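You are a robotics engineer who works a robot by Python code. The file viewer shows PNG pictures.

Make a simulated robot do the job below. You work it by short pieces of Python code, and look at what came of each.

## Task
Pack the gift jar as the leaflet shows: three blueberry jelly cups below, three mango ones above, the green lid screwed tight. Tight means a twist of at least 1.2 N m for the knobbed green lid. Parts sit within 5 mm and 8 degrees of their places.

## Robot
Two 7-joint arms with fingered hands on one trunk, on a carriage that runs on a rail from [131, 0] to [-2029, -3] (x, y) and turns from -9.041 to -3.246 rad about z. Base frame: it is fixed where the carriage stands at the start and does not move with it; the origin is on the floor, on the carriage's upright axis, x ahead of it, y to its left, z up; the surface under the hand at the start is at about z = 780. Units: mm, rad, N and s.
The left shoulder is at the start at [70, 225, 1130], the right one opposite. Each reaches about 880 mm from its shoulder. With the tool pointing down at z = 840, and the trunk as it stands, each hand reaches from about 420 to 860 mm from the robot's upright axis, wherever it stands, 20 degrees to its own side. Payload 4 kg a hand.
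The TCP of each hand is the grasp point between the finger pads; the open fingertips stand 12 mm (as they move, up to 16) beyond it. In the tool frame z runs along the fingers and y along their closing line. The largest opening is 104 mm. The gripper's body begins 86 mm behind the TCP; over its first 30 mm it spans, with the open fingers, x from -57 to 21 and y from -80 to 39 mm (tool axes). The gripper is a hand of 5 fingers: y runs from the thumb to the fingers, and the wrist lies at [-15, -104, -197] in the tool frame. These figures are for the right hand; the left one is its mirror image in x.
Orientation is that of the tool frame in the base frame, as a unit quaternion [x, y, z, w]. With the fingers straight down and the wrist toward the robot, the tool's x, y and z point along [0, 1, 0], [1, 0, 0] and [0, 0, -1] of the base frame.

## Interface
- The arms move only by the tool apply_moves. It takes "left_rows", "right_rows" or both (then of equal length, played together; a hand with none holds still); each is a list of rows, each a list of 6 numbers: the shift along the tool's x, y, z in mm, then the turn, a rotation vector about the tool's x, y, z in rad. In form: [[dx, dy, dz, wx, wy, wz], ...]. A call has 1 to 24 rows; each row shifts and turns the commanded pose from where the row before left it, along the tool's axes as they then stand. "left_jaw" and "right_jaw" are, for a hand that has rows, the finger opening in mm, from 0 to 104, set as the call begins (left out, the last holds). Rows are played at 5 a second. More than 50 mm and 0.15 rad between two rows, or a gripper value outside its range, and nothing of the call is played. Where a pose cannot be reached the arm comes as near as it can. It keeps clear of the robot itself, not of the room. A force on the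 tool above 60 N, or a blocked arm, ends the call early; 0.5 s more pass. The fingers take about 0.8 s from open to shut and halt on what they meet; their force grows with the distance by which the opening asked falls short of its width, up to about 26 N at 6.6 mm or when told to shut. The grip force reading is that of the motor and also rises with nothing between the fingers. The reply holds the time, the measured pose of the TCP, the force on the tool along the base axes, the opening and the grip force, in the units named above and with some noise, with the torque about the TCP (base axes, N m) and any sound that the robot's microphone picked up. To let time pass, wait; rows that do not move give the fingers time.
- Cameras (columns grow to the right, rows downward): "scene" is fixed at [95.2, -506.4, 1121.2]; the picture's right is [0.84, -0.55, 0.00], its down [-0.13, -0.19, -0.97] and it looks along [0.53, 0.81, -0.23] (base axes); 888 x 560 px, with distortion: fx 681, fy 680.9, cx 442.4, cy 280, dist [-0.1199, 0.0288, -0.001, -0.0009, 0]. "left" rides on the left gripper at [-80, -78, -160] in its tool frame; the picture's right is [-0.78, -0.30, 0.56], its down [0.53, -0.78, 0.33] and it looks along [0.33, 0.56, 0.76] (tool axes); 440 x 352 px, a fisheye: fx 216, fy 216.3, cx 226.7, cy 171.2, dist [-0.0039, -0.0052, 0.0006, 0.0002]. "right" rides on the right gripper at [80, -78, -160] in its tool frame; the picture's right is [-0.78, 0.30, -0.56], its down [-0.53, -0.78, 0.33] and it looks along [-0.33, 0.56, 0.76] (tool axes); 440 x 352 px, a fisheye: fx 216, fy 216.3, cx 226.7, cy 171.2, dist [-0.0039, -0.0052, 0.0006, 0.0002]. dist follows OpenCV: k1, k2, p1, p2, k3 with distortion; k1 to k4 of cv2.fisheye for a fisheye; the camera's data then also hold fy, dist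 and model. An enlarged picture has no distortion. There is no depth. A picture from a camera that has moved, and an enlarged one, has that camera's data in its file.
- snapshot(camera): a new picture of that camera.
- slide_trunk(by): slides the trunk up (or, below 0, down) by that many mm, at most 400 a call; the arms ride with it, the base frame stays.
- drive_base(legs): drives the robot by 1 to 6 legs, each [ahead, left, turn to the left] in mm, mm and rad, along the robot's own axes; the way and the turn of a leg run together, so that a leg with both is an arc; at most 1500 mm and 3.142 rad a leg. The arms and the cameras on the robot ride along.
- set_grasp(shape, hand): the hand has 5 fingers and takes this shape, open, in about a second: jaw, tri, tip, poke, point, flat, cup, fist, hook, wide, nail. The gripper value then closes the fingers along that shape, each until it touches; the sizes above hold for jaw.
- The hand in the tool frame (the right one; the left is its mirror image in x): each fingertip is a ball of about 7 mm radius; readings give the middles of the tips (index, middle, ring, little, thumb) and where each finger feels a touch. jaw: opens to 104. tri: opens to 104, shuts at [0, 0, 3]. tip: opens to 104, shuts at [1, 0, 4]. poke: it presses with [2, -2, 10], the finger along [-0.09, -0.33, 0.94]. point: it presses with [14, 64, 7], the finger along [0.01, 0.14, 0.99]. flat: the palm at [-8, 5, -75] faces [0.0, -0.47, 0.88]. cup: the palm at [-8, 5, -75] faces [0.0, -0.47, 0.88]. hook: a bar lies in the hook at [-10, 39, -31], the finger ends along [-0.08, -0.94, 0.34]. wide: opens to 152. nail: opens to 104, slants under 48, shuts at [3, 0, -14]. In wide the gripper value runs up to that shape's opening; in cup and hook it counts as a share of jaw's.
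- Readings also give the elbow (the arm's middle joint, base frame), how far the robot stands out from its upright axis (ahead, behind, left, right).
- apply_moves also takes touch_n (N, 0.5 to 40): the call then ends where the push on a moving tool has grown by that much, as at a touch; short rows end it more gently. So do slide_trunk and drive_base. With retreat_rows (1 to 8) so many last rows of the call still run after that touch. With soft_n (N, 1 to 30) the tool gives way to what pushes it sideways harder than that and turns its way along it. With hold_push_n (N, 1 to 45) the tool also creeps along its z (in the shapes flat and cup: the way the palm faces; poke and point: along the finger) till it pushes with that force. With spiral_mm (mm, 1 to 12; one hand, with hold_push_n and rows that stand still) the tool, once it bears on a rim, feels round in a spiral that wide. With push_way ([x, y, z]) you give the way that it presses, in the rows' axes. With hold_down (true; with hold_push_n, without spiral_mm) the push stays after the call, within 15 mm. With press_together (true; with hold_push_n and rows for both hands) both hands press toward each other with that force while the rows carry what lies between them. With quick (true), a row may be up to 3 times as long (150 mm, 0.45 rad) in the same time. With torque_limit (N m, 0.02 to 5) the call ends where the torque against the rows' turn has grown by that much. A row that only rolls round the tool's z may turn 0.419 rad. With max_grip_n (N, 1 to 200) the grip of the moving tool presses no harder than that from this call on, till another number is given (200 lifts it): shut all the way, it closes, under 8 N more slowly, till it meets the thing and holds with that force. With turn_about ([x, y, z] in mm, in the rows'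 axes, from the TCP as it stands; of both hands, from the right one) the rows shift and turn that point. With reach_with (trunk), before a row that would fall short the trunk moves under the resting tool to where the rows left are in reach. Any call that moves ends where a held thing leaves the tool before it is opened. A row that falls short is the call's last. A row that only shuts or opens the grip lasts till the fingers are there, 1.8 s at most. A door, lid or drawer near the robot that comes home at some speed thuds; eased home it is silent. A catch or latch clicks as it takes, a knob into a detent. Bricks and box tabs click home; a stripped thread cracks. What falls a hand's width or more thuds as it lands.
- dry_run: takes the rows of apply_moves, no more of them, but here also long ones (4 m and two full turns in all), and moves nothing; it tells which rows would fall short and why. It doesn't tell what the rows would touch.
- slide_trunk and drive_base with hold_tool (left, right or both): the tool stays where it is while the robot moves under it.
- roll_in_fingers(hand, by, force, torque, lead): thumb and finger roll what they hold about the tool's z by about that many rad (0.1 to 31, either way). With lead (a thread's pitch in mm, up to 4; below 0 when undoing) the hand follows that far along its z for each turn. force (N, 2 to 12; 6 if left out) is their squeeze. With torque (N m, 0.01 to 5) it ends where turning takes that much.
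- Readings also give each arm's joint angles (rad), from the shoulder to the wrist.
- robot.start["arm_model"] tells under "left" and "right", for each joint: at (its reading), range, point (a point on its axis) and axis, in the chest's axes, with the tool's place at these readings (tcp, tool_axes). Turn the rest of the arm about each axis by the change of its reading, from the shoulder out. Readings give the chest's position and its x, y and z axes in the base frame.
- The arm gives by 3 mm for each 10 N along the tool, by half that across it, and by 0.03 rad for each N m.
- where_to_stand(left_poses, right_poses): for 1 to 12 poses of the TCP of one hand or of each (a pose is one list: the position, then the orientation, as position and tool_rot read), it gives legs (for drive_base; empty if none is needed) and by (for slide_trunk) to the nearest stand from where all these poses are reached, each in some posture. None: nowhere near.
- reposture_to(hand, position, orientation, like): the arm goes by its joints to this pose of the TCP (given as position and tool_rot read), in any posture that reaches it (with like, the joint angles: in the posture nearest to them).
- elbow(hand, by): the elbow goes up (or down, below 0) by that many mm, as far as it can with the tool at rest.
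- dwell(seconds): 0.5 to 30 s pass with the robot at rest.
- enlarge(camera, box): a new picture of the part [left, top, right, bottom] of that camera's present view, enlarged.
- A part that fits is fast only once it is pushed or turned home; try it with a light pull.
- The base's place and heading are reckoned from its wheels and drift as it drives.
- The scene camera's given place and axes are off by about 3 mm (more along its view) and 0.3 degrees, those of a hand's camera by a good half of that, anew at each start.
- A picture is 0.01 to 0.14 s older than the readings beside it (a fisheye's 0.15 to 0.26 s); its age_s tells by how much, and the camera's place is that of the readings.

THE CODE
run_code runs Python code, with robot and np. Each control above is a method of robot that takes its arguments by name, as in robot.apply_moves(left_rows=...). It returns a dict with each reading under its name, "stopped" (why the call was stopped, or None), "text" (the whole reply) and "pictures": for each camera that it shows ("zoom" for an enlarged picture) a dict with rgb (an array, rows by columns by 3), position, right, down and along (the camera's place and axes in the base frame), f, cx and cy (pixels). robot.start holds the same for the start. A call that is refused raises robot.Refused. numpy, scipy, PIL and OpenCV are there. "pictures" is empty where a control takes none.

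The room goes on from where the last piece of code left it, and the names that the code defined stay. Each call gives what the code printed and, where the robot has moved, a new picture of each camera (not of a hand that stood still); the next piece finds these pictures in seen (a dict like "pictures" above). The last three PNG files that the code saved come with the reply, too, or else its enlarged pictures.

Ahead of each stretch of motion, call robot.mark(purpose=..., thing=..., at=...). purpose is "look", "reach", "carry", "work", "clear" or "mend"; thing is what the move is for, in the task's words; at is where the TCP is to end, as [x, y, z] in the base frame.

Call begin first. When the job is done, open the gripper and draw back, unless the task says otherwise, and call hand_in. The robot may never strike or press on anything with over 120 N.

Request:
begin()

```text
The code runs in /workdir/runs/start0.
time_s: 0.0
left_position: [498.6, 392.1, 1035.5]
left_tool_rot: [0.707, 0.707, 0.0, 0.0]
left_contact_force: [0.3, -0.3, 0.5]
left_moment: [0.01, 0.0, 0.03]
left_finger_gap: 103.7
left_gripper_force: 0.0
left_shape: jaw
left_fingertips: [[-5.7, 57.6, 2.8], [11.3, 59.0, 4.1], [27.5, 60.8, 0.2], [42.4, 56.9, -18.5], [0.2, -59.0, 1.9]]
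left_joint angles: [0.675, 0.925, 0.038, 2.016, 0.997, -1.89, 0.347]
left_elbow: [213.4, 497.1, 982.9]
right_position: [583.7, -71.0, 1119.9]
right_tool_rot: [0.707, 0.707, 0.0, 0.0]
right_contact_force: [0.3, 0.3, 0.2]
right_moment: [0.02, 0.0, -0.01]
right_finger_gap: 103.6
right_gripper_force: 0.1
right_shape: jaw
right_fingertips: [[6.0, 58.5, 3.1], [-11.3, 59.3, 4.2], [-28.0, 59.2, -0.5], [-43.1, 56.7, -19.1], [0.0, -58.7, 2.3]]
right_joint angles: [1.819, 0.492, -1.335, 1.684, -1.915, 1.646, -2.004]
right_elbow: [368.4, -368.8, 1209.9]
trunk travel left (down, up): [-625.0, 315.0]
robot x, y, heading: [2.0, 3.8, 0.002]
stands out: [659.0, 2249.0, 575.0, 439.0]
chest position: [0.3, -0.9, 1130.1]
chest axes: [[1.0, 0.0, 0.0], [0.0, 1.0, 0.0], [0.0, 0.0, 1.0]]
at 0 s; pictures: scene, right, left
```

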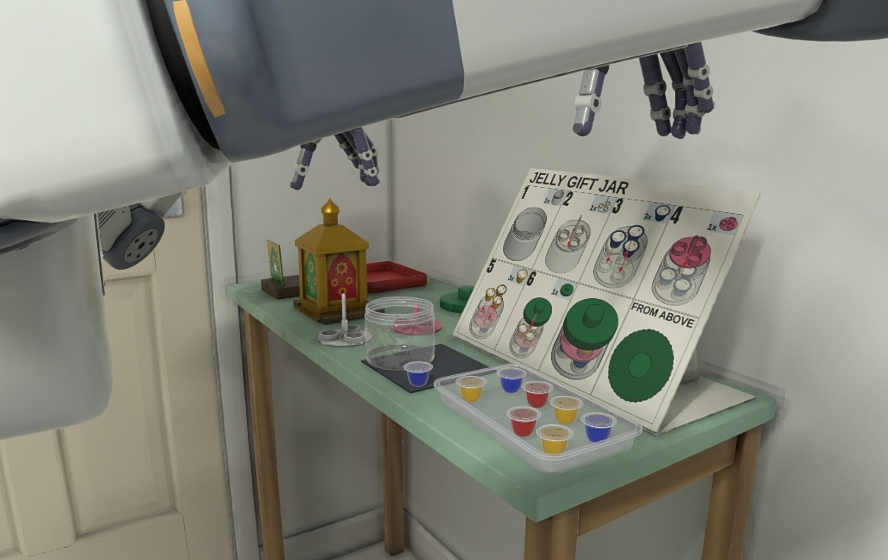

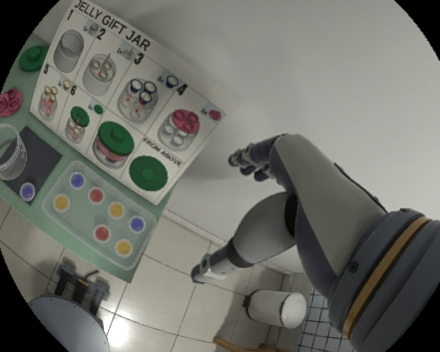

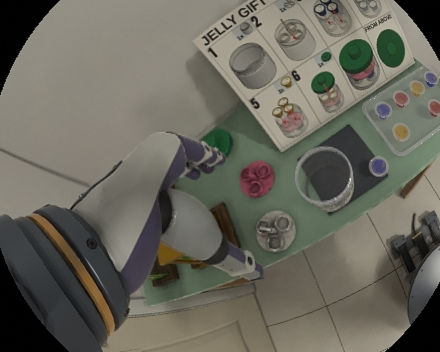

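```python
from PIL import Image
import os
print(robot.start.keys())
for k,v in robot.start['pictures'].items():
    print(k, {a:b for a,b in v.items() if a!='rgb'})
print(robot.start['arm_model'])
def zoom(cam, box, name):
    r = robot.enlarge(camera=cam, box=box)
    p = r['pictures']['zoom']
    Image.fromarray(p['rgb']).save(name+'.png')
    print(name, p['rgb'].shape, {a:b for a,b in p.items() if a!='rgb'})
    return p
z1=zoom('scene',[450,160,770,440],'z1')
z2=zoom('scene',[290,260,490,400],'z2')
z3=zoom('scene',[390,340,660,490],'z3')
```

```text
dict_keys(['stopped', 'text', 'time_s', 'left_position', 'left_tool_rot', 'left_contact_force', 'left_moment', 'left_finger_gap', 'left_gripper_force', 'left_shape', 'left_fingertips', 'left_joint angles', 'left_elbow', 'right_position', 'right_tool_rot', 'right_contact_force', 'right_moment', 'right_finger_gap', 'right_gripper_force', 'right_shape', 'right_fingertips', 'right_joint angles', 'right_elbow', 'trunk travel left (down, up)', 'robot x, y, heading', 'stands out', 'chest position', 'chest axes', 'pictures', 'arm_model'])
scene {'position': array([  95.2, -506.4, 1121.2]), 'right': array([ 0.8364, -0.5482,  0.    ]), 'down': array([-0.1251, -0.1908, -0.9736]), 'along': array([ 0.5337,  0.8143, -0.2282]), 'f': 681.0, 'cx': 442.4, 'cy': 280.0, 'fy': 680.9, 'dist': array([-0.1199,  0.0288, -0.001 , -0.0009,  0.    ]), 'model': 'radial', 'age_s': 0.028}
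right {'position': array([ 504.7,    8.8, 1278.4]), 'right': array([ 0.2962, -0.775 ,  0.5582]), 'down': array([-0.7766, -0.5356, -0.3316]), 'along': array([ 0.5561, -0.3353, -0.7605]), 'f': 216.0, 'cx': 226.7, 'cy': 171.2, 'fy': 216.3, 'dist': array([-0.0039, -0.0052,  0.0006,  0.0002]), 'model': 'fisheye', 'age_s': 0.21}
left {'position': array([ 420.9,  313.2, 1195.9]), 'right': array([-0.296 , -0.7759, -0.5571]), 'down': array([-0.777 ,  0.5348, -0.332 ]), 'along': array([ 0.5555,  0.3346, -0.7612]), 'f': 216.0, 'cx': 226.7, 'cy': 171.2, 'fy': 216.3, 'dist': array([-0.0039, -0.0052,  0.0006,  0.0002]), 'model': 'fisheye', 'age_s': 0.23}
{'left': {'at': [0.67597, 0.92572, 0.0391, 2.01673, 0.99658, -1.89106, 0.34784], 'range': [[-1.15192, 2.96706], [-0.40143, 2.56563], [-2.56563, 2.56563], [0.03491, 2.51327], [-2.86234, 2.86234], [-2.00713, 2.00713], [-3.00197, 3.00197]], 'point': [[70.0, 155.0, 0.0], [70.0, 225.0, 0.0], [108.4, 306.5, -47.8], [213.1, 497.1, -146.5], [280.0, 478.6, -68.6], [393.9, 408.3, 102.9], [427.0, 408.3, 59.0]], 'axis': [[0.0, -1.0, 0.0], [0.78, 0.0, 0.6257], [-0.3762, -0.7991, 0.469], [0.5301, -0.6008, -0.5984], [-0.5234, 0.3235, -0.7883], [-0.2723, -0.9401, -0.205], [-0.6017, 0.0001, 0.7987]], 'slides': [False, False, False, False, False, False, False], 'tcp': [498.3, 393.2, -94.3], 'tool_axes': [[0.0, 1.0, -0.0002], [1.0, 0.0, -0.0002], [-0.0002, -0.0002, -1.0]]}, 'right': {'at': [1.81811, 0.49166, -1.33605, 1.68337, -1.91393, 1.64585, -2.00399], 'range': [[-1.15192, 2.96706], [-0.40143, 2.56563], [-2.56563, 2.56563], [0.03491, 2.51327], [-2.86234, 2.86234], [-2.00713, 2.00713], [-3.00197, 3.00197]], 'point': [[70.0, -155.0, 0.0], [70.0, -225.0, 0.0], [157.2, -273.2, 22.0], [368.3, -368.4, 80.2], [415.9, -283.2, 117.1], [478.9, -86.2, 184.9],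 [512.0, -86.2, 141.0]], 'axis': [[0.0, -1.0, 0.0], [0.2449, 0.0, -0.9695], [0.8547, -0.4721, 0.2159], [-0.3447, -0.2051, 0.916], [0.2897, 0.905, 0.3116], [-0.7249, 0.42, -0.546], [0.6015, -0.0002, -0.7988]], 'slides': [False, False, False, False, False, False, False], 'tcp': [583.3, -71.3, -12.4], 'tool_axes': [[0.0004, 1.0, 0.0], [1.0, -0.0004, -0.0003], [-0.0003, 0.0, -1.0]]}}
z1 (562, 888, 3) {'position': array([  95.2, -506.4, 1121.2]), 'right': array([ 0.8364, -0.5482,  0.    ]), 'down': array([-0.1251, -0.1908, -0.9736]), 'along': array([ 0.5337,  0.8143, -0.2282]), 'f': 1320.7, 'cx': 106.9, 'cy': 239.9, 'age_s': 0.028}
z2 (562, 888, 3) {'position': array([  95.2, -506.4, 1121.2]), 'right': array([ 0.8364, -0.5482,  0.    ]), 'down': array([-0.1251, -0.1908, -0.9736]), 'along': array([ 0.5337,  0.8143, -0.2282]), 'f': 2708.6, 'cx': 654.6, 'cy': 79.8, 'age_s': 0.028}
z3 (562, 888, 3) {'position': array([  95.2, -506.4, 1121.2]), 'right': array([ 0.8364, -0.5482,  0.    ]), 'down': array([-0.1251, -0.1908, -0.9736]), 'along': array([ 0.5337,  0.8143, -0.2282]), 'f': 2188.8, 'cx': 170.2, 'cy': -162.0, 'age_s': 0.028}
at 0 s; pictures: z1.png, z2.png, z3.png
```

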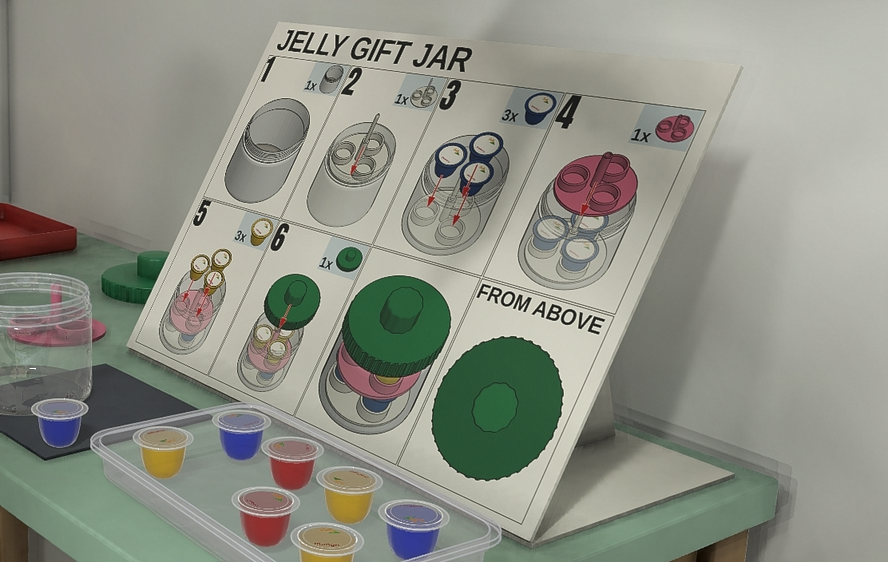

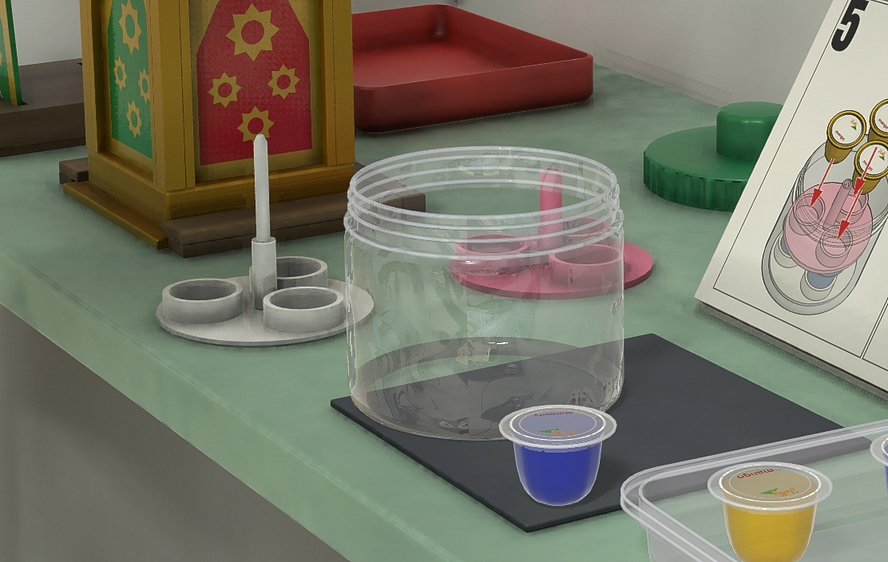

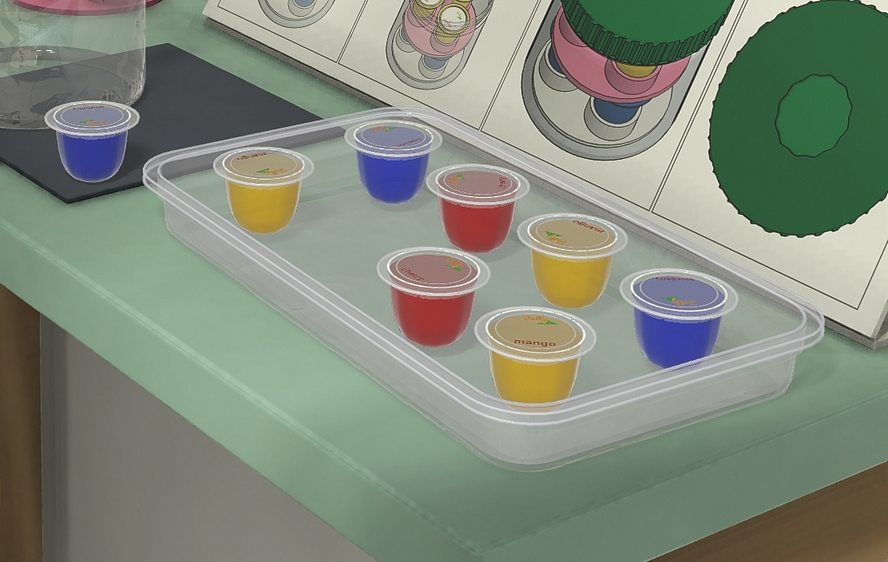

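```python
z1=zoom('scene',[495,180,675,290],'z1')
z2=zoom('scene',[590,200,750,320],'z2')
z3=zoom('scene',[455,255,635,385],'z3')
```

```text
z1 (562, 888, 3) {'position': array([  95.2, -506.4, 1121.2]), 'right': array([ 0.8364, -0.5482,  0.    ]), 'down': array([-0.1251, -0.1908, -0.9736]), 'along': array([ 0.5337,  0.8143, -0.2282]), 'f': 3285.7, 'cx': -254.2, 'cy': 501.4, 'age_s': 0.028}
z2 (562, 888, 3) {'position': array([  95.2, -506.4, 1121.2]), 'right': array([ 0.8364, -0.5482,  0.    ]), 'down': array([-0.1251, -0.1908, -0.9736]), 'along': array([ 0.5337,  0.8143, -0.2282]), 'f': 3106.3, 'cx': -616.1, 'cy': 374.0, 'age_s': 0.028}
z3 (562, 888, 3) {'position': array([  95.2, -506.4, 1121.2]), 'right': array([ 0.8364, -0.5482,  0.    ]), 'down': array([-0.1251, -0.1908, -0.9736]), 'along': array([ 0.5337,  0.8143, -0.2282]), 'f': 2906.2, 'cx': 0.1, 'cy': 107.5, 'age_s': 0.028}
at 0 s; pictures: z1.png, z2.png, z3.png
```

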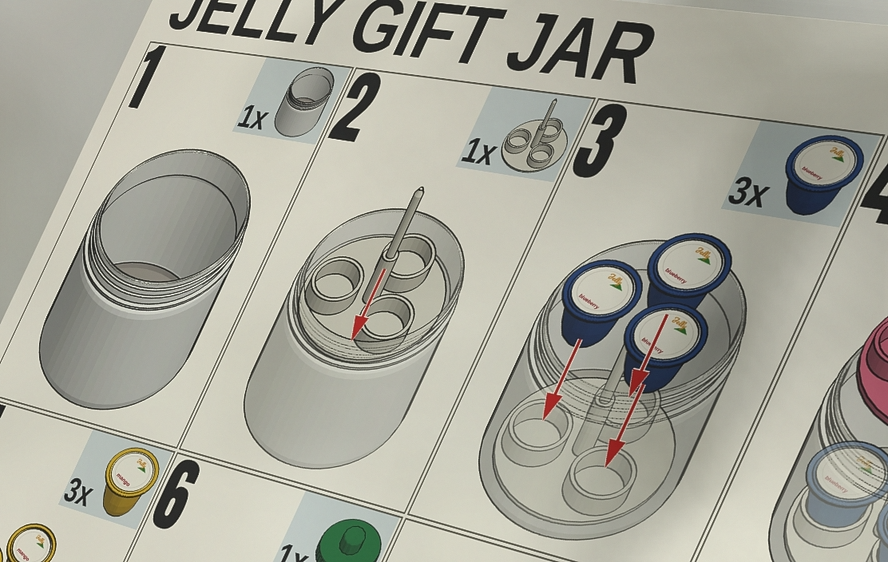

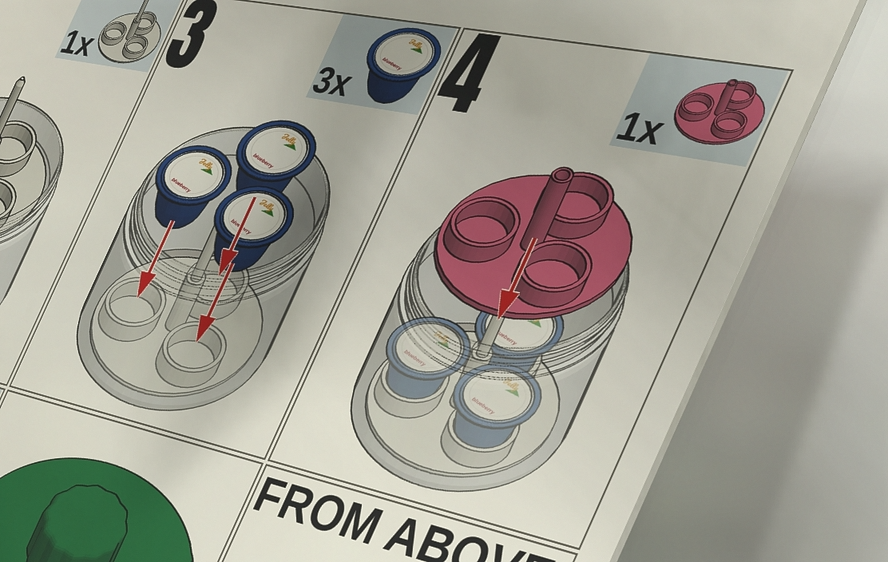

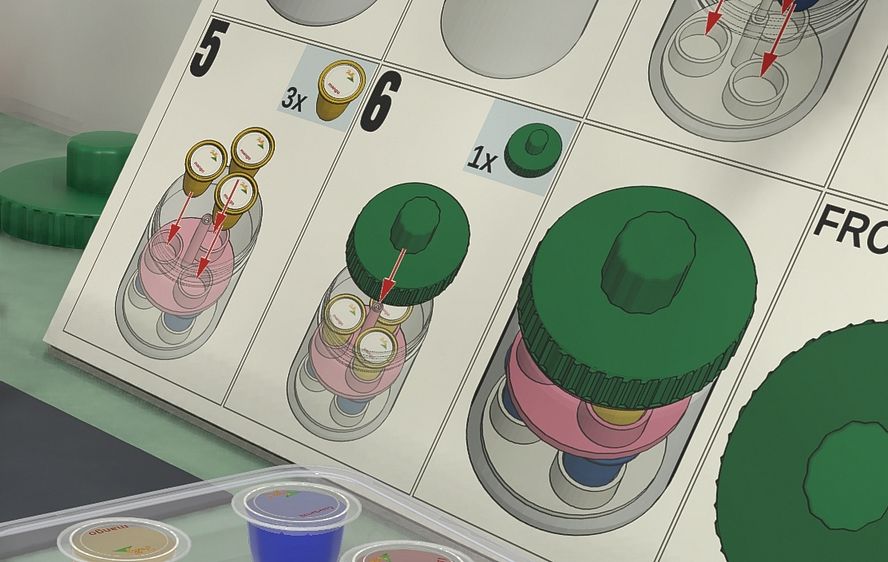

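```python
z4=zoom('left',[190,110,330,260],'z4')
z5=zoom('left',[280,110,400,230],'z5')
z6=zoom('right',[0,130,170,280],'z6')
```

```text
z4 (440, 440, 3) {'position': array([ 420.9,  313.2, 1195.9]), 'right': array([-0.296 , -0.7759, -0.5571]), 'down': array([-0.777 ,  0.5348, -0.332 ]), 'along': array([ 0.5555,  0.3346, -0.7612]), 'f': 554.7, 'cx': 116.4, 'cy': 175.6, 'age_s': 0.23}
z5 (440, 440, 3) {'position': array([ 420.9,  313.2, 1195.9]), 'right': array([-0.296 , -0.7759, -0.5571]), 'down': array([-0.777 ,  0.5348, -0.332 ]), 'along': array([ 0.5555,  0.3346, -0.7612]), 'f': 527.9, 'cx': -133.0, 'cy': 224.1, 'age_s': 0.23}
z6 (440, 440, 3) {'position': array([ 504.7,    8.8, 1278.4]), 'right': array([ 0.2962, -0.775 ,  0.5582]), 'down': array([-0.7766, -0.5356, -0.3316]), 'along': array([ 0.5561, -0.3353, -0.7605]), 'f': 177.7, 'cx': 380.8, 'cy': 58.8, 'age_s': 0.21}
at 0 s; pictures: z4.png, z5.png, z6.png
```

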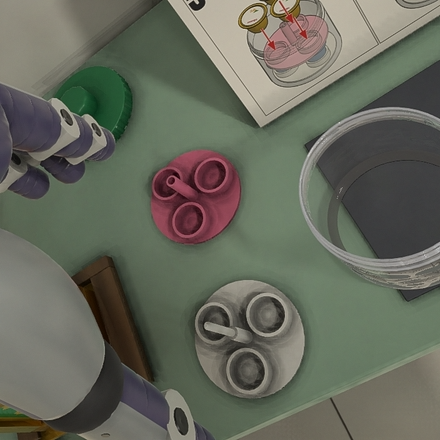

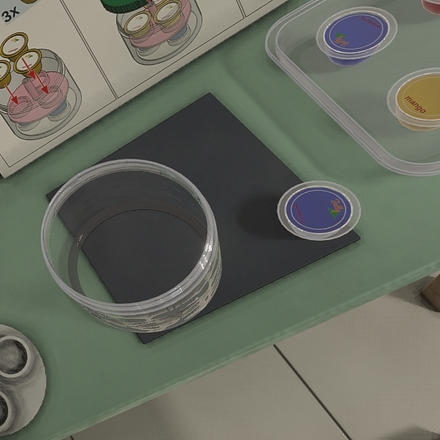

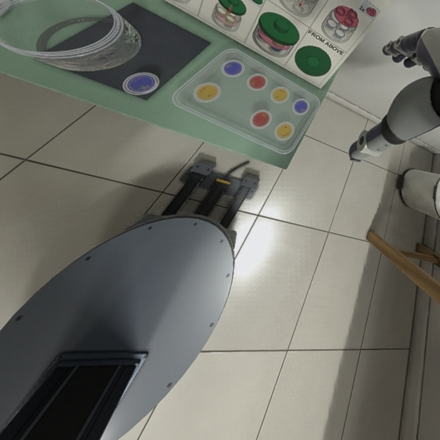

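```python
import cv2, pickle
from scipy.spatial.transform import Rotation as Rot
from scipy.optimize import least_squares
np.set_printoptions(precision=2, suppress=True, linewidth=160)
def ray(p,u,v):
    if 'model' in p and p.get('dist') is not None:
        K=np.array([[p['f'],0,p['cx']],[0,p.get('fy',p['f']),p['cy']],[0,0,1.]])
        pt=np.array([[[u,v]]],float)
        if p['model']=='fisheye':
            x,y=cv2.fisheye.undistortPoints(pt,K,np.array(p['dist'],float).reshape(4,1))[0,0]
        else:
            x,y=cv2.undistortPoints(pt,K,np.array(p['dist'],float))[0,0]
    else:
        x=(u-p['cx'])/p['f']; y=(v-p['cy'])/p['f']
    d=x*np.array(p['right'])+y*np.array(p['down'])+np.array(p['along'])
    return np.array(p['position'],float), d/np.linalg.norm(d)
def onz(p,u,v,z):
    o,d=ray(p,u,v); return o+d*(z-o[2])/d[2]
def proj(p,X):
    X=np.atleast_2d(np.array(X,float))-np.array(p['position'])
    c=np.stack([X@np.array(p['right']),X@np.array(p['down']),X@np.array(p['along'])],1)
    if 'model' in p and p.get('dist') is not None:
        K=np.array([[p['f'],0,p['cx']],[0,p.get('fy',p['f']),p['cy']],[0,0,1.]])
        if p['model']=='fisheye':
            return cv2.fisheye.projectPoints(c.reshape(-1,1,3),np.zeros(3),np.zeros(3),K,np.array(p['dist'],float).reshape(4,1))[0].reshape(-1,2)
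        return cv2.projectPoints(c.reshape(-1,1,3),np.zeros(3),np.zeros(3),K,np.array(p['dist'],float))[0].reshape(-1,2)
    return np.stack([p['cx']+p['f']*c[:,0]/c[:,2],p['cy']+p['f']*c[:,1]/c[:,2]],1)
def tri(*obs):
    A=np.zeros((3,3));b=np.zeros(3);rs=[]
    for p,u,v in obs:
        o,d=ray(p,u,v);M=np.eye(3)-np.outer(d,d);A+=M;b+=M@o;rs.append((o,M))
    X=np.linalg.solve(A,b)
    return X,[round(float(np.linalg.norm(M@(X-o))),2) for o,M in rs]
def zoom(cam, box, name=None, up=1):
    r = robot.enlarge(camera=cam, box=[int(round(b)) for b in box])
    p = dict(r['pictures']['zoom'])
    if up!=1:
        p['rgb']=cv2.resize(p['rgb'],None,fx=up,fy=up,interpolation=cv2.INTER_CUBIC)
        p['f']*=up; p['cx']=(p['cx']+.5)*up-.5; p['cy']=(p['cy']+.5)*up-.5
    if name: Image.fromarray(p['rgb']).save(name+'.png')
    return p
sW=zoom('scene',[300,280,400,355],'sW')
sJ=zoom('scene',[340,285,470,395],'sJ')
lW=zoom('left',[245,200,310,262],'lW',2)
```

```text
at 0 s; pictures: sW.png, sJ.png, lW.png
```

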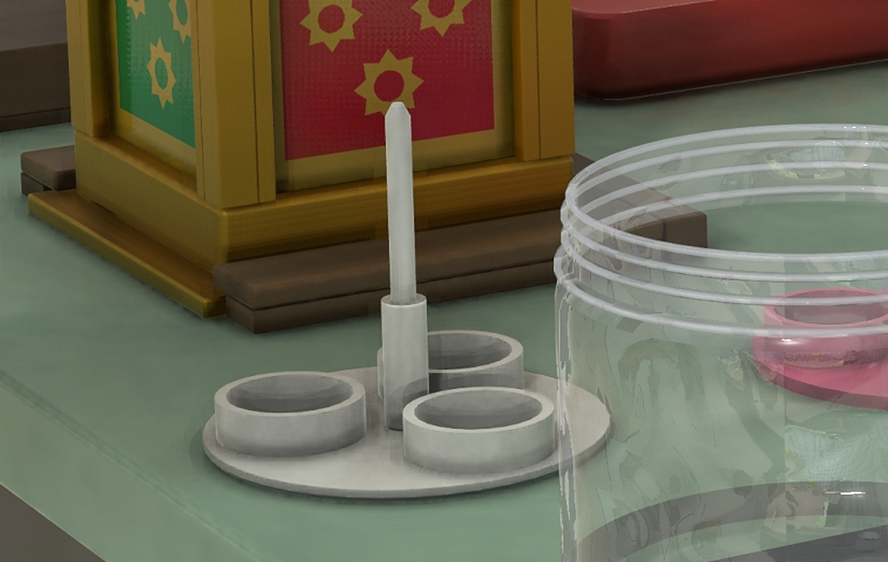

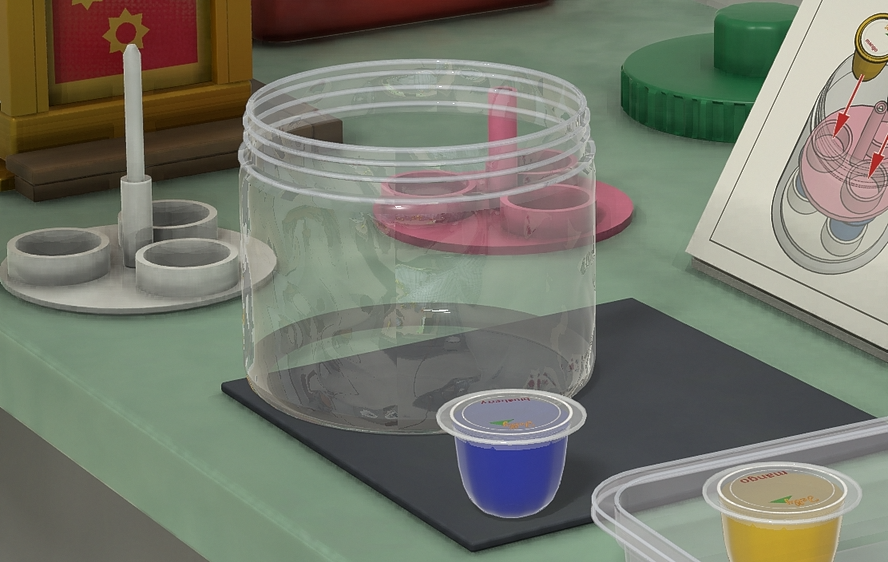

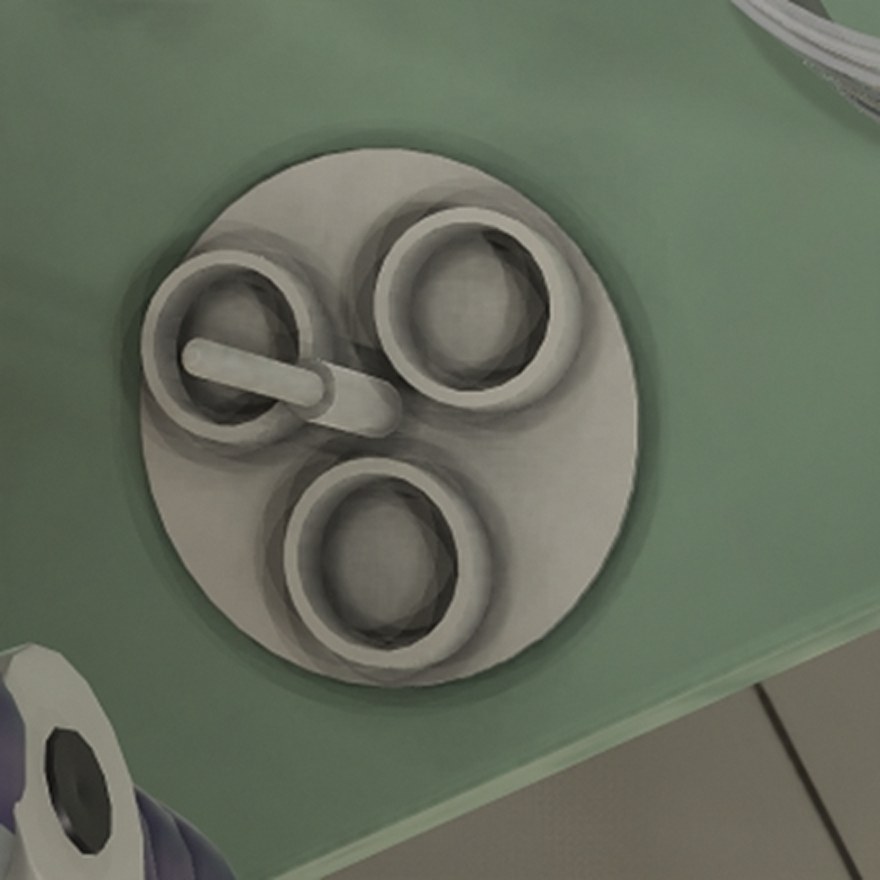

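```python
lP=zoom('left',[225,150,290,210],'lP',2)
lJ=zoom('left',[288,135,395,220],'lJ',2)
lL=zoom('left',[185,110,250,170],'lL',2)
```

```text
at 0 s; pictures: lP.png, lJ.png, lL.png
```

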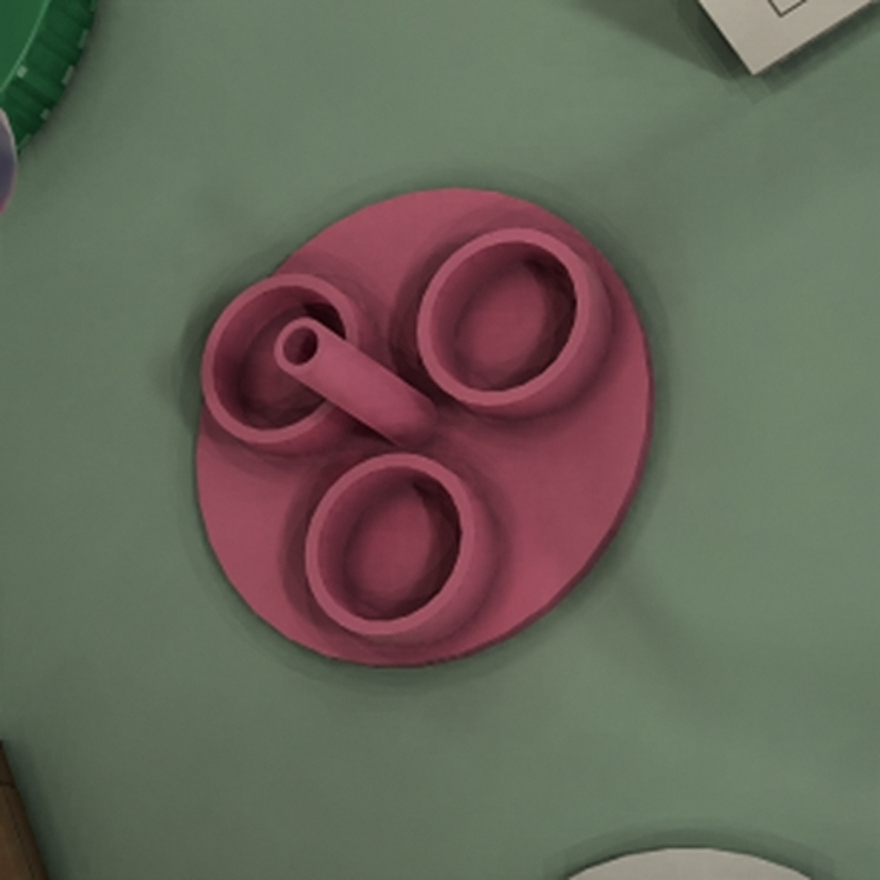

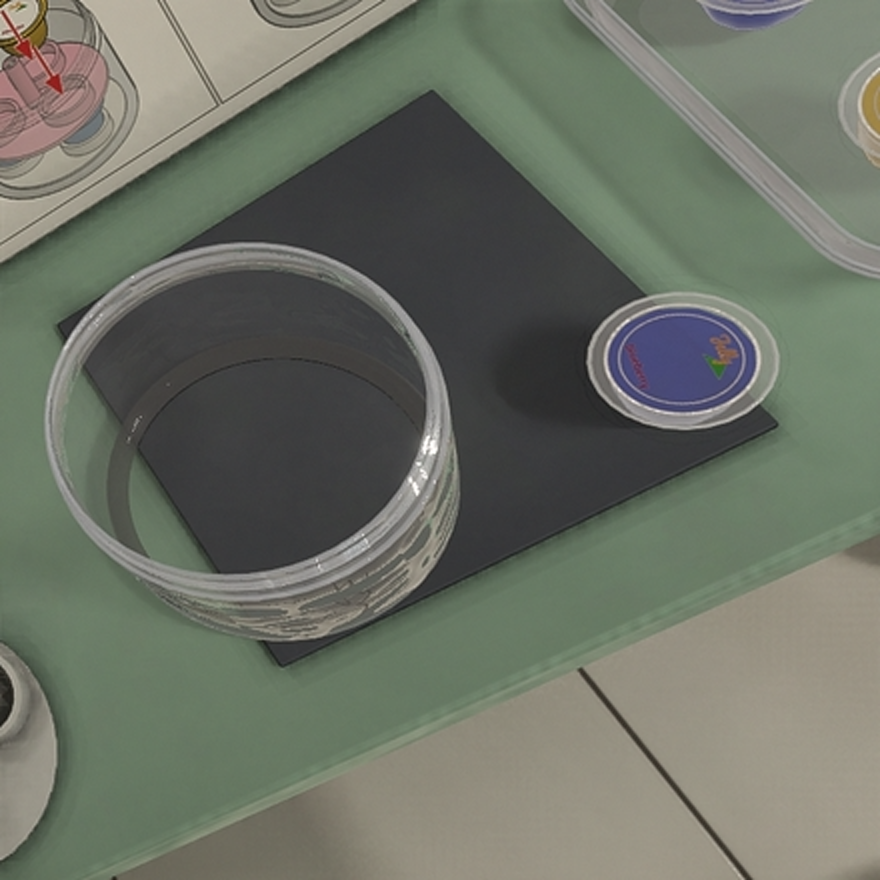

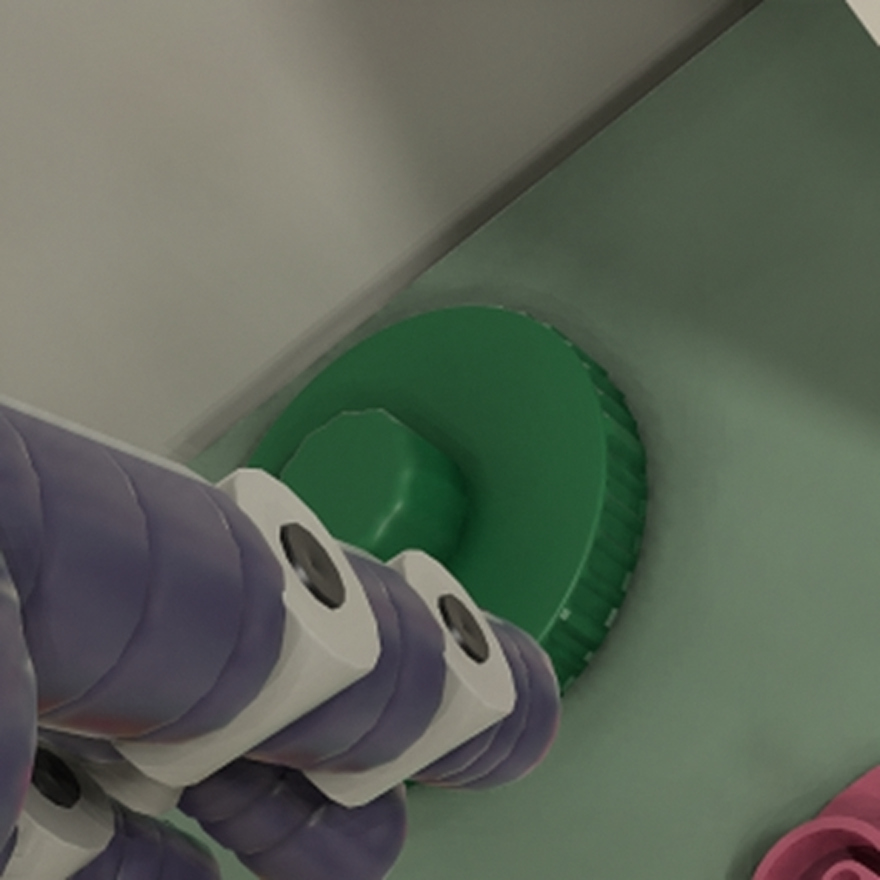

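```python
def fitc(obs, z=None, r=None, z0=800):
    def unpack(x):
        i=2; zz=z; rr=r
        if z is None: zz=x[i]; i+=1
        if r is None: rr=x[i]
        return x[0],x[1],zz,rr
    def res(x):
        cx,cy,zz,rr=unpack(x); out=[]
        for p,pts in obs:
            for u,v in pts:
                X=onz(p,u,v,zz); out.append(np.hypot(X[0]-cx,X[1]-cy)-rr)
        return out
    p,pts=obs[0]; P=np.array([onz(p,u,v,z or z0) for u,v in pts]); c=P.mean(0)
    x0=[c[0],c[1]]+([z0] if z is None else [])+([np.linalg.norm(P-c,axis=1).mean()] if r is None else [])
    s=least_squares(res,x0)
    return np.array(unpack(s.x)), round(float(np.sqrt(np.mean(s.fun**2))),2)
print('pin tip', tri((sW,397,103),(lW,194,356)))
print('shoulder', tri((sW,404,301),(lW,308,388)))
print('pink top', tri((sJ,503,89),(lP,299,348)))
# mat corners
print('mat1',tri((sJ,221,384),(lJ,281,664)))
print('mat2',tri((sJ,474,549),(lJ,778,424)))
print('mat3',tri((sJ,633,298),(lJ,57,326)))
print('leaflet corner',tri((sJ,686,251),(lP,752,73)))
print('white disc',fitc([(lW,[(390,149),(638,410),(400,687),(141,420),(560,222),(570,610),(215,615),(250,200)]),(sW,[(204,440),(610,420),(400,489),(300,480),(520,472),(540,374)])]))
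print('white disc l',fitc([(lW,[(390,149),(638,410),(400,687),(141,420),(560,222),(570,610),(215,615),(250,200)])],z=782))
for nm,a,b in [('A',[(470,207),(374,305),(470,408),(563,310)],[(378,356),(523,349),(455,331),(460,370)]),
               ('B',[(385,458),(284,560),(385,669),(475,565)],[(403,411),(554,407),(480,387),(480,431)]),
               ('C',[(228,251),(142,345),(228,443),(313,345)],[(215,395),(365,390),(290,371),(290,416)])]:
    print(nm,fitc([(lW,a)],z=792), fitc([(sW,b)],z=792))
print('jar',fitc([(lJ,[(245,242),(46,420),(250,595),(446,410),(105,300),(390,300),(110,545),(385,545)]),(sJ,[(244,105),(589,108),(415,59),(415,153),(300,72),(530,72),(300,140),(530,141)])],z0=870))
print('pink disc', fitc([(lP,[(450,188),(648,390),(400,660),(197,460),(590,245),(560,580),(250,600)])],z=782))
for a in [[(510,228),(418,330),(495,405),(590,305)],[(398,453),(306,550),(385,634),(474,535)],[(285,274),(203,370),(270,444),(355,335)]]:
    print('pink ring',fitc([(lP,a)],z=792))
print('cup', fitc([(lJ,[(680,292),(587,362),(690,430),(780,362)]),(sJ,[(437,417),(586,415),(511,389),(511,445)])],z0=815))
```

```text
pin tip (array([528.99, 439.77, 857.58]), [1.14, 1.14])
shoulder (array([529.71, 440.69, 814.07]), [0.9, 0.9])
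pink top (array([656.77, 431.87, 825.87]), [1.63, 1.63])
mat1 (array([503.53, 330.54, 785.78]), [0.37, 0.37])
mat2 (array([504.29, 192.59, 783.72]), [0.8, 0.8])
mat3 (array([642.  , 331.34, 785.  ]), [1.46, 1.46])
leaflet corner (array([676.4 , 352.94, 788.22]), [1.16, 1.16])
white disc (array([529.06, 440.38, 787.33,  42.72]), 1.08)
white disc l (array([529.51, 442.4 , 782.  ,  43.17]), 0.61)
A (array([535.  , 418.22, 792.  ,  15.73]), 0.12) (array([554.06, 468.38, 792.  ,  15.32]), 0.53)
B (array([506.08, 449.44, 792.  ,  15.88]), 0.0) (array([540.87, 427.28, 792.  ,  15.59]), 0.28)
C (array([547.63, 458.74, 792.  ,  15.75]), 0.07) (array([511.94, 459.22, 792.  ,  15.95]), 0.09)
jar (array([550.26, 302.7 , 867.1 ,  48.13]), 1.93)
pink disc (array([658.3 , 433.04, 782.  ,  42.82]), 0.31)
pink ring (array([659.64, 408.19, 792.  ,  15.75]), 0.06)
pink ring (array([634.62, 442.8 , 792.  ,  15.66]), 0.02)
pink ring (array([677.06, 447.47, 792.  ,  15.58]), 0.29)
cup (array([523.26, 205.62, 811.11,  19.33]), 0.84)
at 0 s; pictures: none, as the robot has not moved
```

```python
sT1=zoom('scene',[445,355,565,430],'sT1')
sT2=zoom('scene',[500,385,625,465],'sT2')
lT=zoom('left',[365,62,440,152],'lT',2)
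```

```text
at 0 s; pictures: sT1.png, sT2.png, lT.png
```

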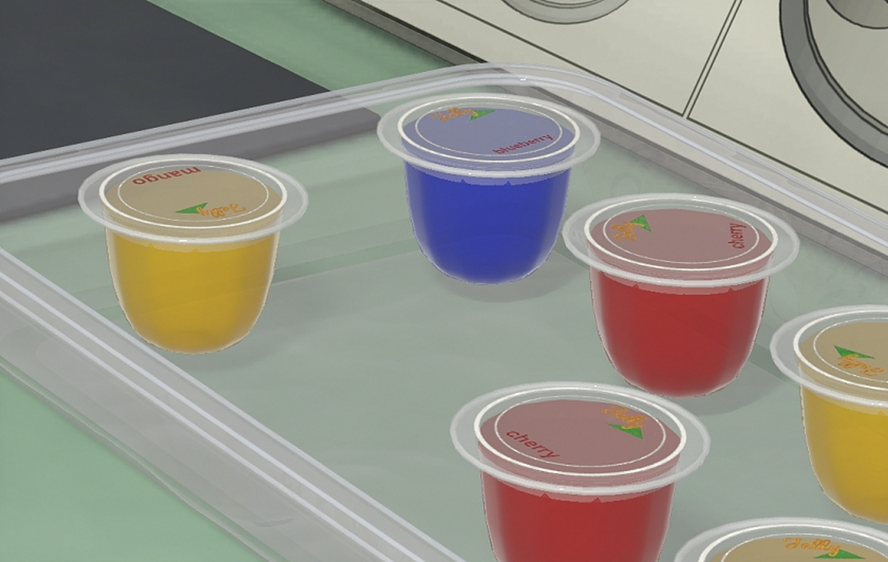

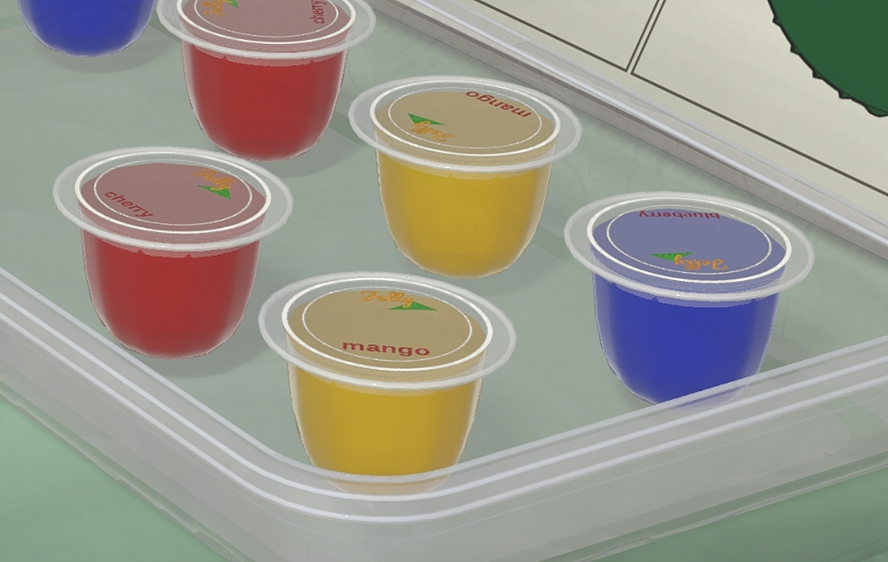

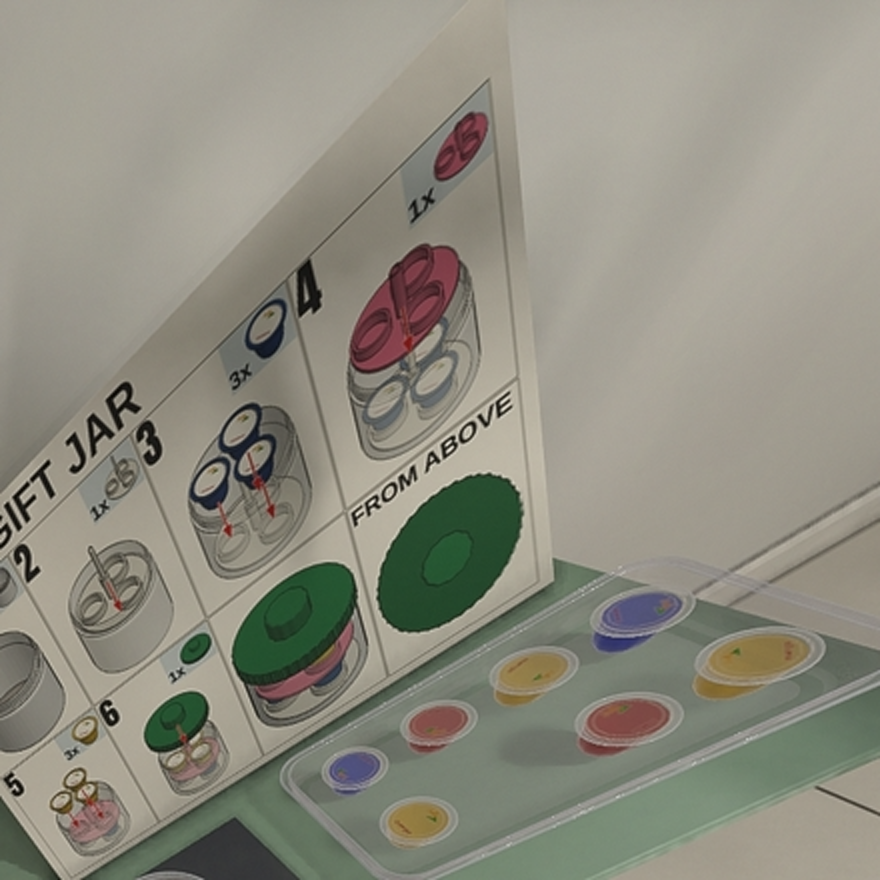

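```python
rT=zoom('right',[45,160,155,265],'rT',2)
sLa=zoom('scene',[220,185,480,350],'sLa')
rJ=zoom('right',[0,115,75,215],'rJ',2)
```

```text
at 0 s; pictures: rT.png, sLa.png, rJ.png
```

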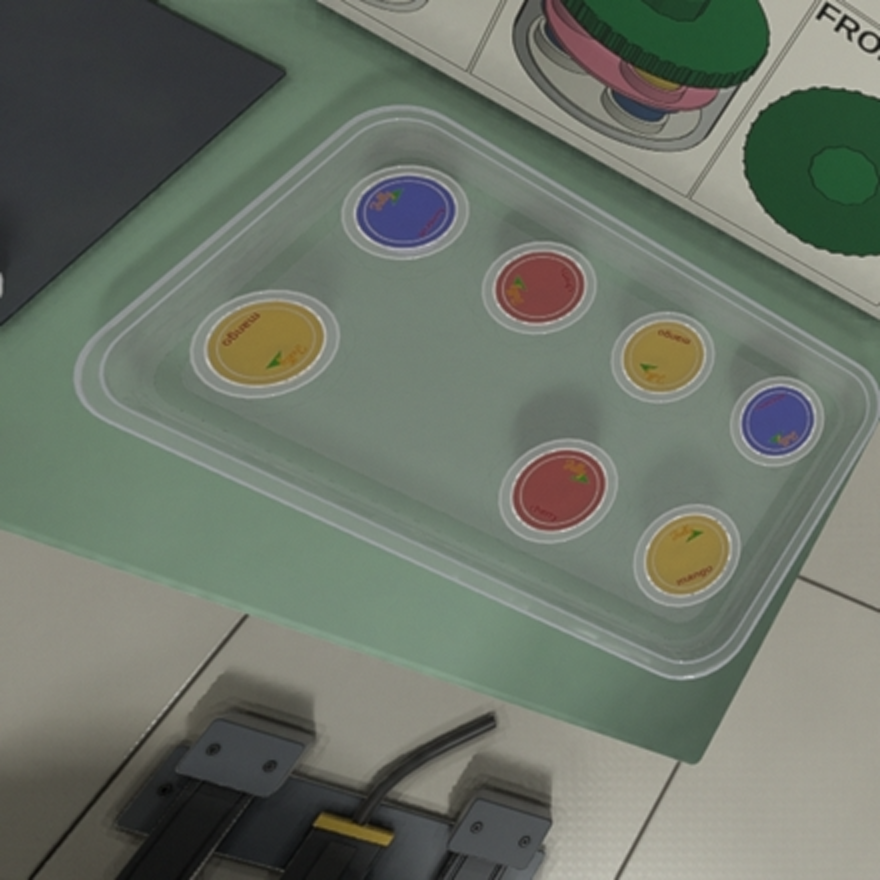

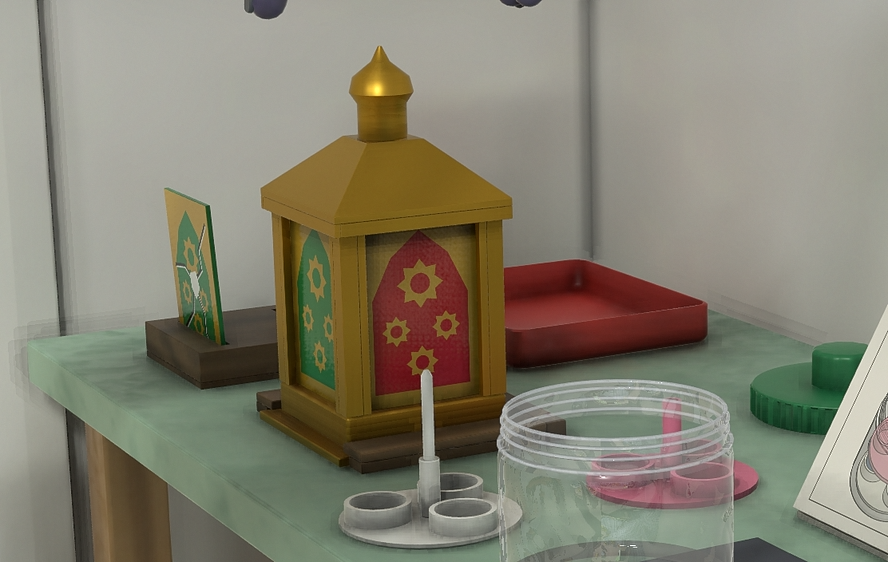

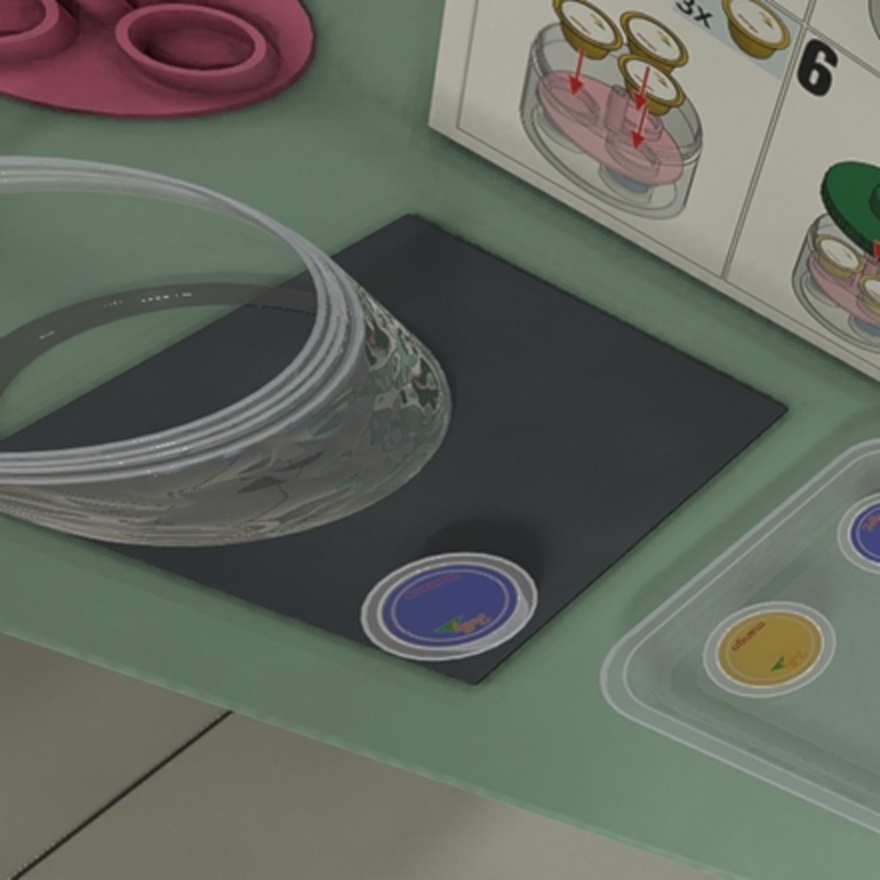

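```python
pts={
'Y1':[(sT1,193,197),(lT,419,822),(rT,265,343),(rJ,769,649)],
'B2':[(sT1,489,134),(lT,355,769),(rT,405,212)],
'R1':[(sT1,681,238),(lT,439,724),(rT,539,287)],
'Y2':[(sT2,465,121),(lT,534,673),(rT,662,357)],
'B3':[(sT2,689,245),(lT,642,612),(rT,777,421)],
'R2':[(sT2,173,195),(lT,629,720),(rT,558,490)],
'Y3':[(sT2,387,328),(lT,760,657),(rT,687,555)],
'B1':[(sJ,511,416),(lJ,683,360),(rJ,449,606)],
'm1':[(sJ,221,384),(lJ,281,664)],
'm2':[(sJ,474,549),(lJ,778,424),(rJ,475,684)],
'm3':[(sJ,633,298),(lJ,57,326),(rJ,411,214)],
'm4':[(lJ,432,90),(rJ,788,408),(rT,286,72)],
'lc':[(sJ,686,251),(lP,752,73),(rJ,429,124)],
'pin':[(sW,397,103),(lW,194,356)],
'sh':[(sW,404,301),(lW,308,388)],
'pk':[(sJ,503,89),(lP,299,348)],
}
for k,o in pts.items(): print(k,*tri(*o))
def camname(p):
    P=p['position']
    return 0 if P[0]<200 else (1 if P[1]>200 else 2)
def corr(p,x):
    q=dict(p); R=Rot.from_rotvec(x[3:6]).as_matrix()
    q['position']=np.array(p['position'])+x[:3]
    for a in('right','down','along'): q[a]=R@np.array(p[a])
    return q
names=list(pts)
def res(x):
    out=[]
    for i,k in enumerate(names):
        X=x[18+3*i:21+3*i]
        for p,u,v in pts[k]:
            c=camname(p); o,d=ray(corr(p,x[6*c:6*c+6]),u,v)
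            out+=list(np.cross(X-o,d)/0.3)
    for c,s in enumerate([1,.55,.55]):
        out+=list(x[6*c:6*c+3]/(2.2*s))+list(x[6*c+3:6*c+6]/(0.0035*s))
    return out
x0=np.concatenate([np.zeros(18)]+[tri(*pts[k])[0] for k in names])
s=least_squares(res,x0,x_scale='jac')
print(s.x[:18].reshape(3,6)*[1,1,1,1000,1000,1000], np.sqrt(np.mean(s.fun**2)))
P0={k:s.x[18+3*i:21+3*i] for i,k in enumerate(names)}
for k in P0: print(k,P0[k])
CC=s.x[:18].reshape(3,6).copy()
```

```text
Y1 [546.98 120.78 811.17] [2.66, 3.82, 2.19, 2.35]
B2 [607.44 118.01 810.93] [2.13, 2.8, 3.34]
R1 [604.01  64.37 810.85] [2.22, 2.93, 3.21]
Y2 [600.46  10.71 810.82] [2.4, 3.24, 3.29]
B3 [597.53 -43.24 810.94] [1.77, 3.16, 3.42]
R2 [541.05  14.26 811.42] [2.01, 3.09, 3.29]
Y3 [537.59 -39.6  811.33] [1.93, 3.26, 3.37]
B1 [521.29 202.82 810.78] [1.93, 2.72, 3.43]
m1 [503.53 330.54 785.78] [0.37, 0.37]
m2 [502.66 189.97 783.4 ] [1.92, 2.98, 3.71]
m3 [640.72 328.91 784.27] [2.46, 2.98, 3.97]
m4 [642.73 190.42 776.23] [3.11, 1.49, 1.62]
lc [675.16 350.84 787.63] [2.06, 2.52, 3.47]
pin [528.99 439.77 857.58] [1.14, 1.14]
sh [529.71 440.69 814.07] [0.9, 0.9]
pk [656.77 431.87 825.87] [1.63, 1.63]
[[-1.24 -0.62 -0.11 -4.04  0.66  0.68]
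 [-0.59 -0.94  0.84 -2.18  1.46 -0.56]
 [ 0.96  1.13 -0.81  2.98 -2.07 -0.01]] 0.5246213708425673
Y1 [547.69 121.59 809.52]
B2 [607.71 117.89 809.27]
R1 [604.2   64.19 809.38]
Y2 [600.61  10.5  809.5 ]
B3 [597.65 -43.48 809.73]
R2 [541.1   14.04 810.02]
Y3 [537.62 -39.85 810.04]
B1 [521.45 202.93 808.57]
m1 [502.52 329.13 781.92]
m2 [502.74 190.03 781.09]
m3 [641.68 329.81 781.22]
m4 [641.95 190.45 781.56]
lc [676.33 351.91 784.53]
pin [528.74 440.22 852.88]
sh [529.31 440.85 809.29]
pk [657.01 431.77 821.59]
at 0 s; pictures: none, as the robot has not moved
```

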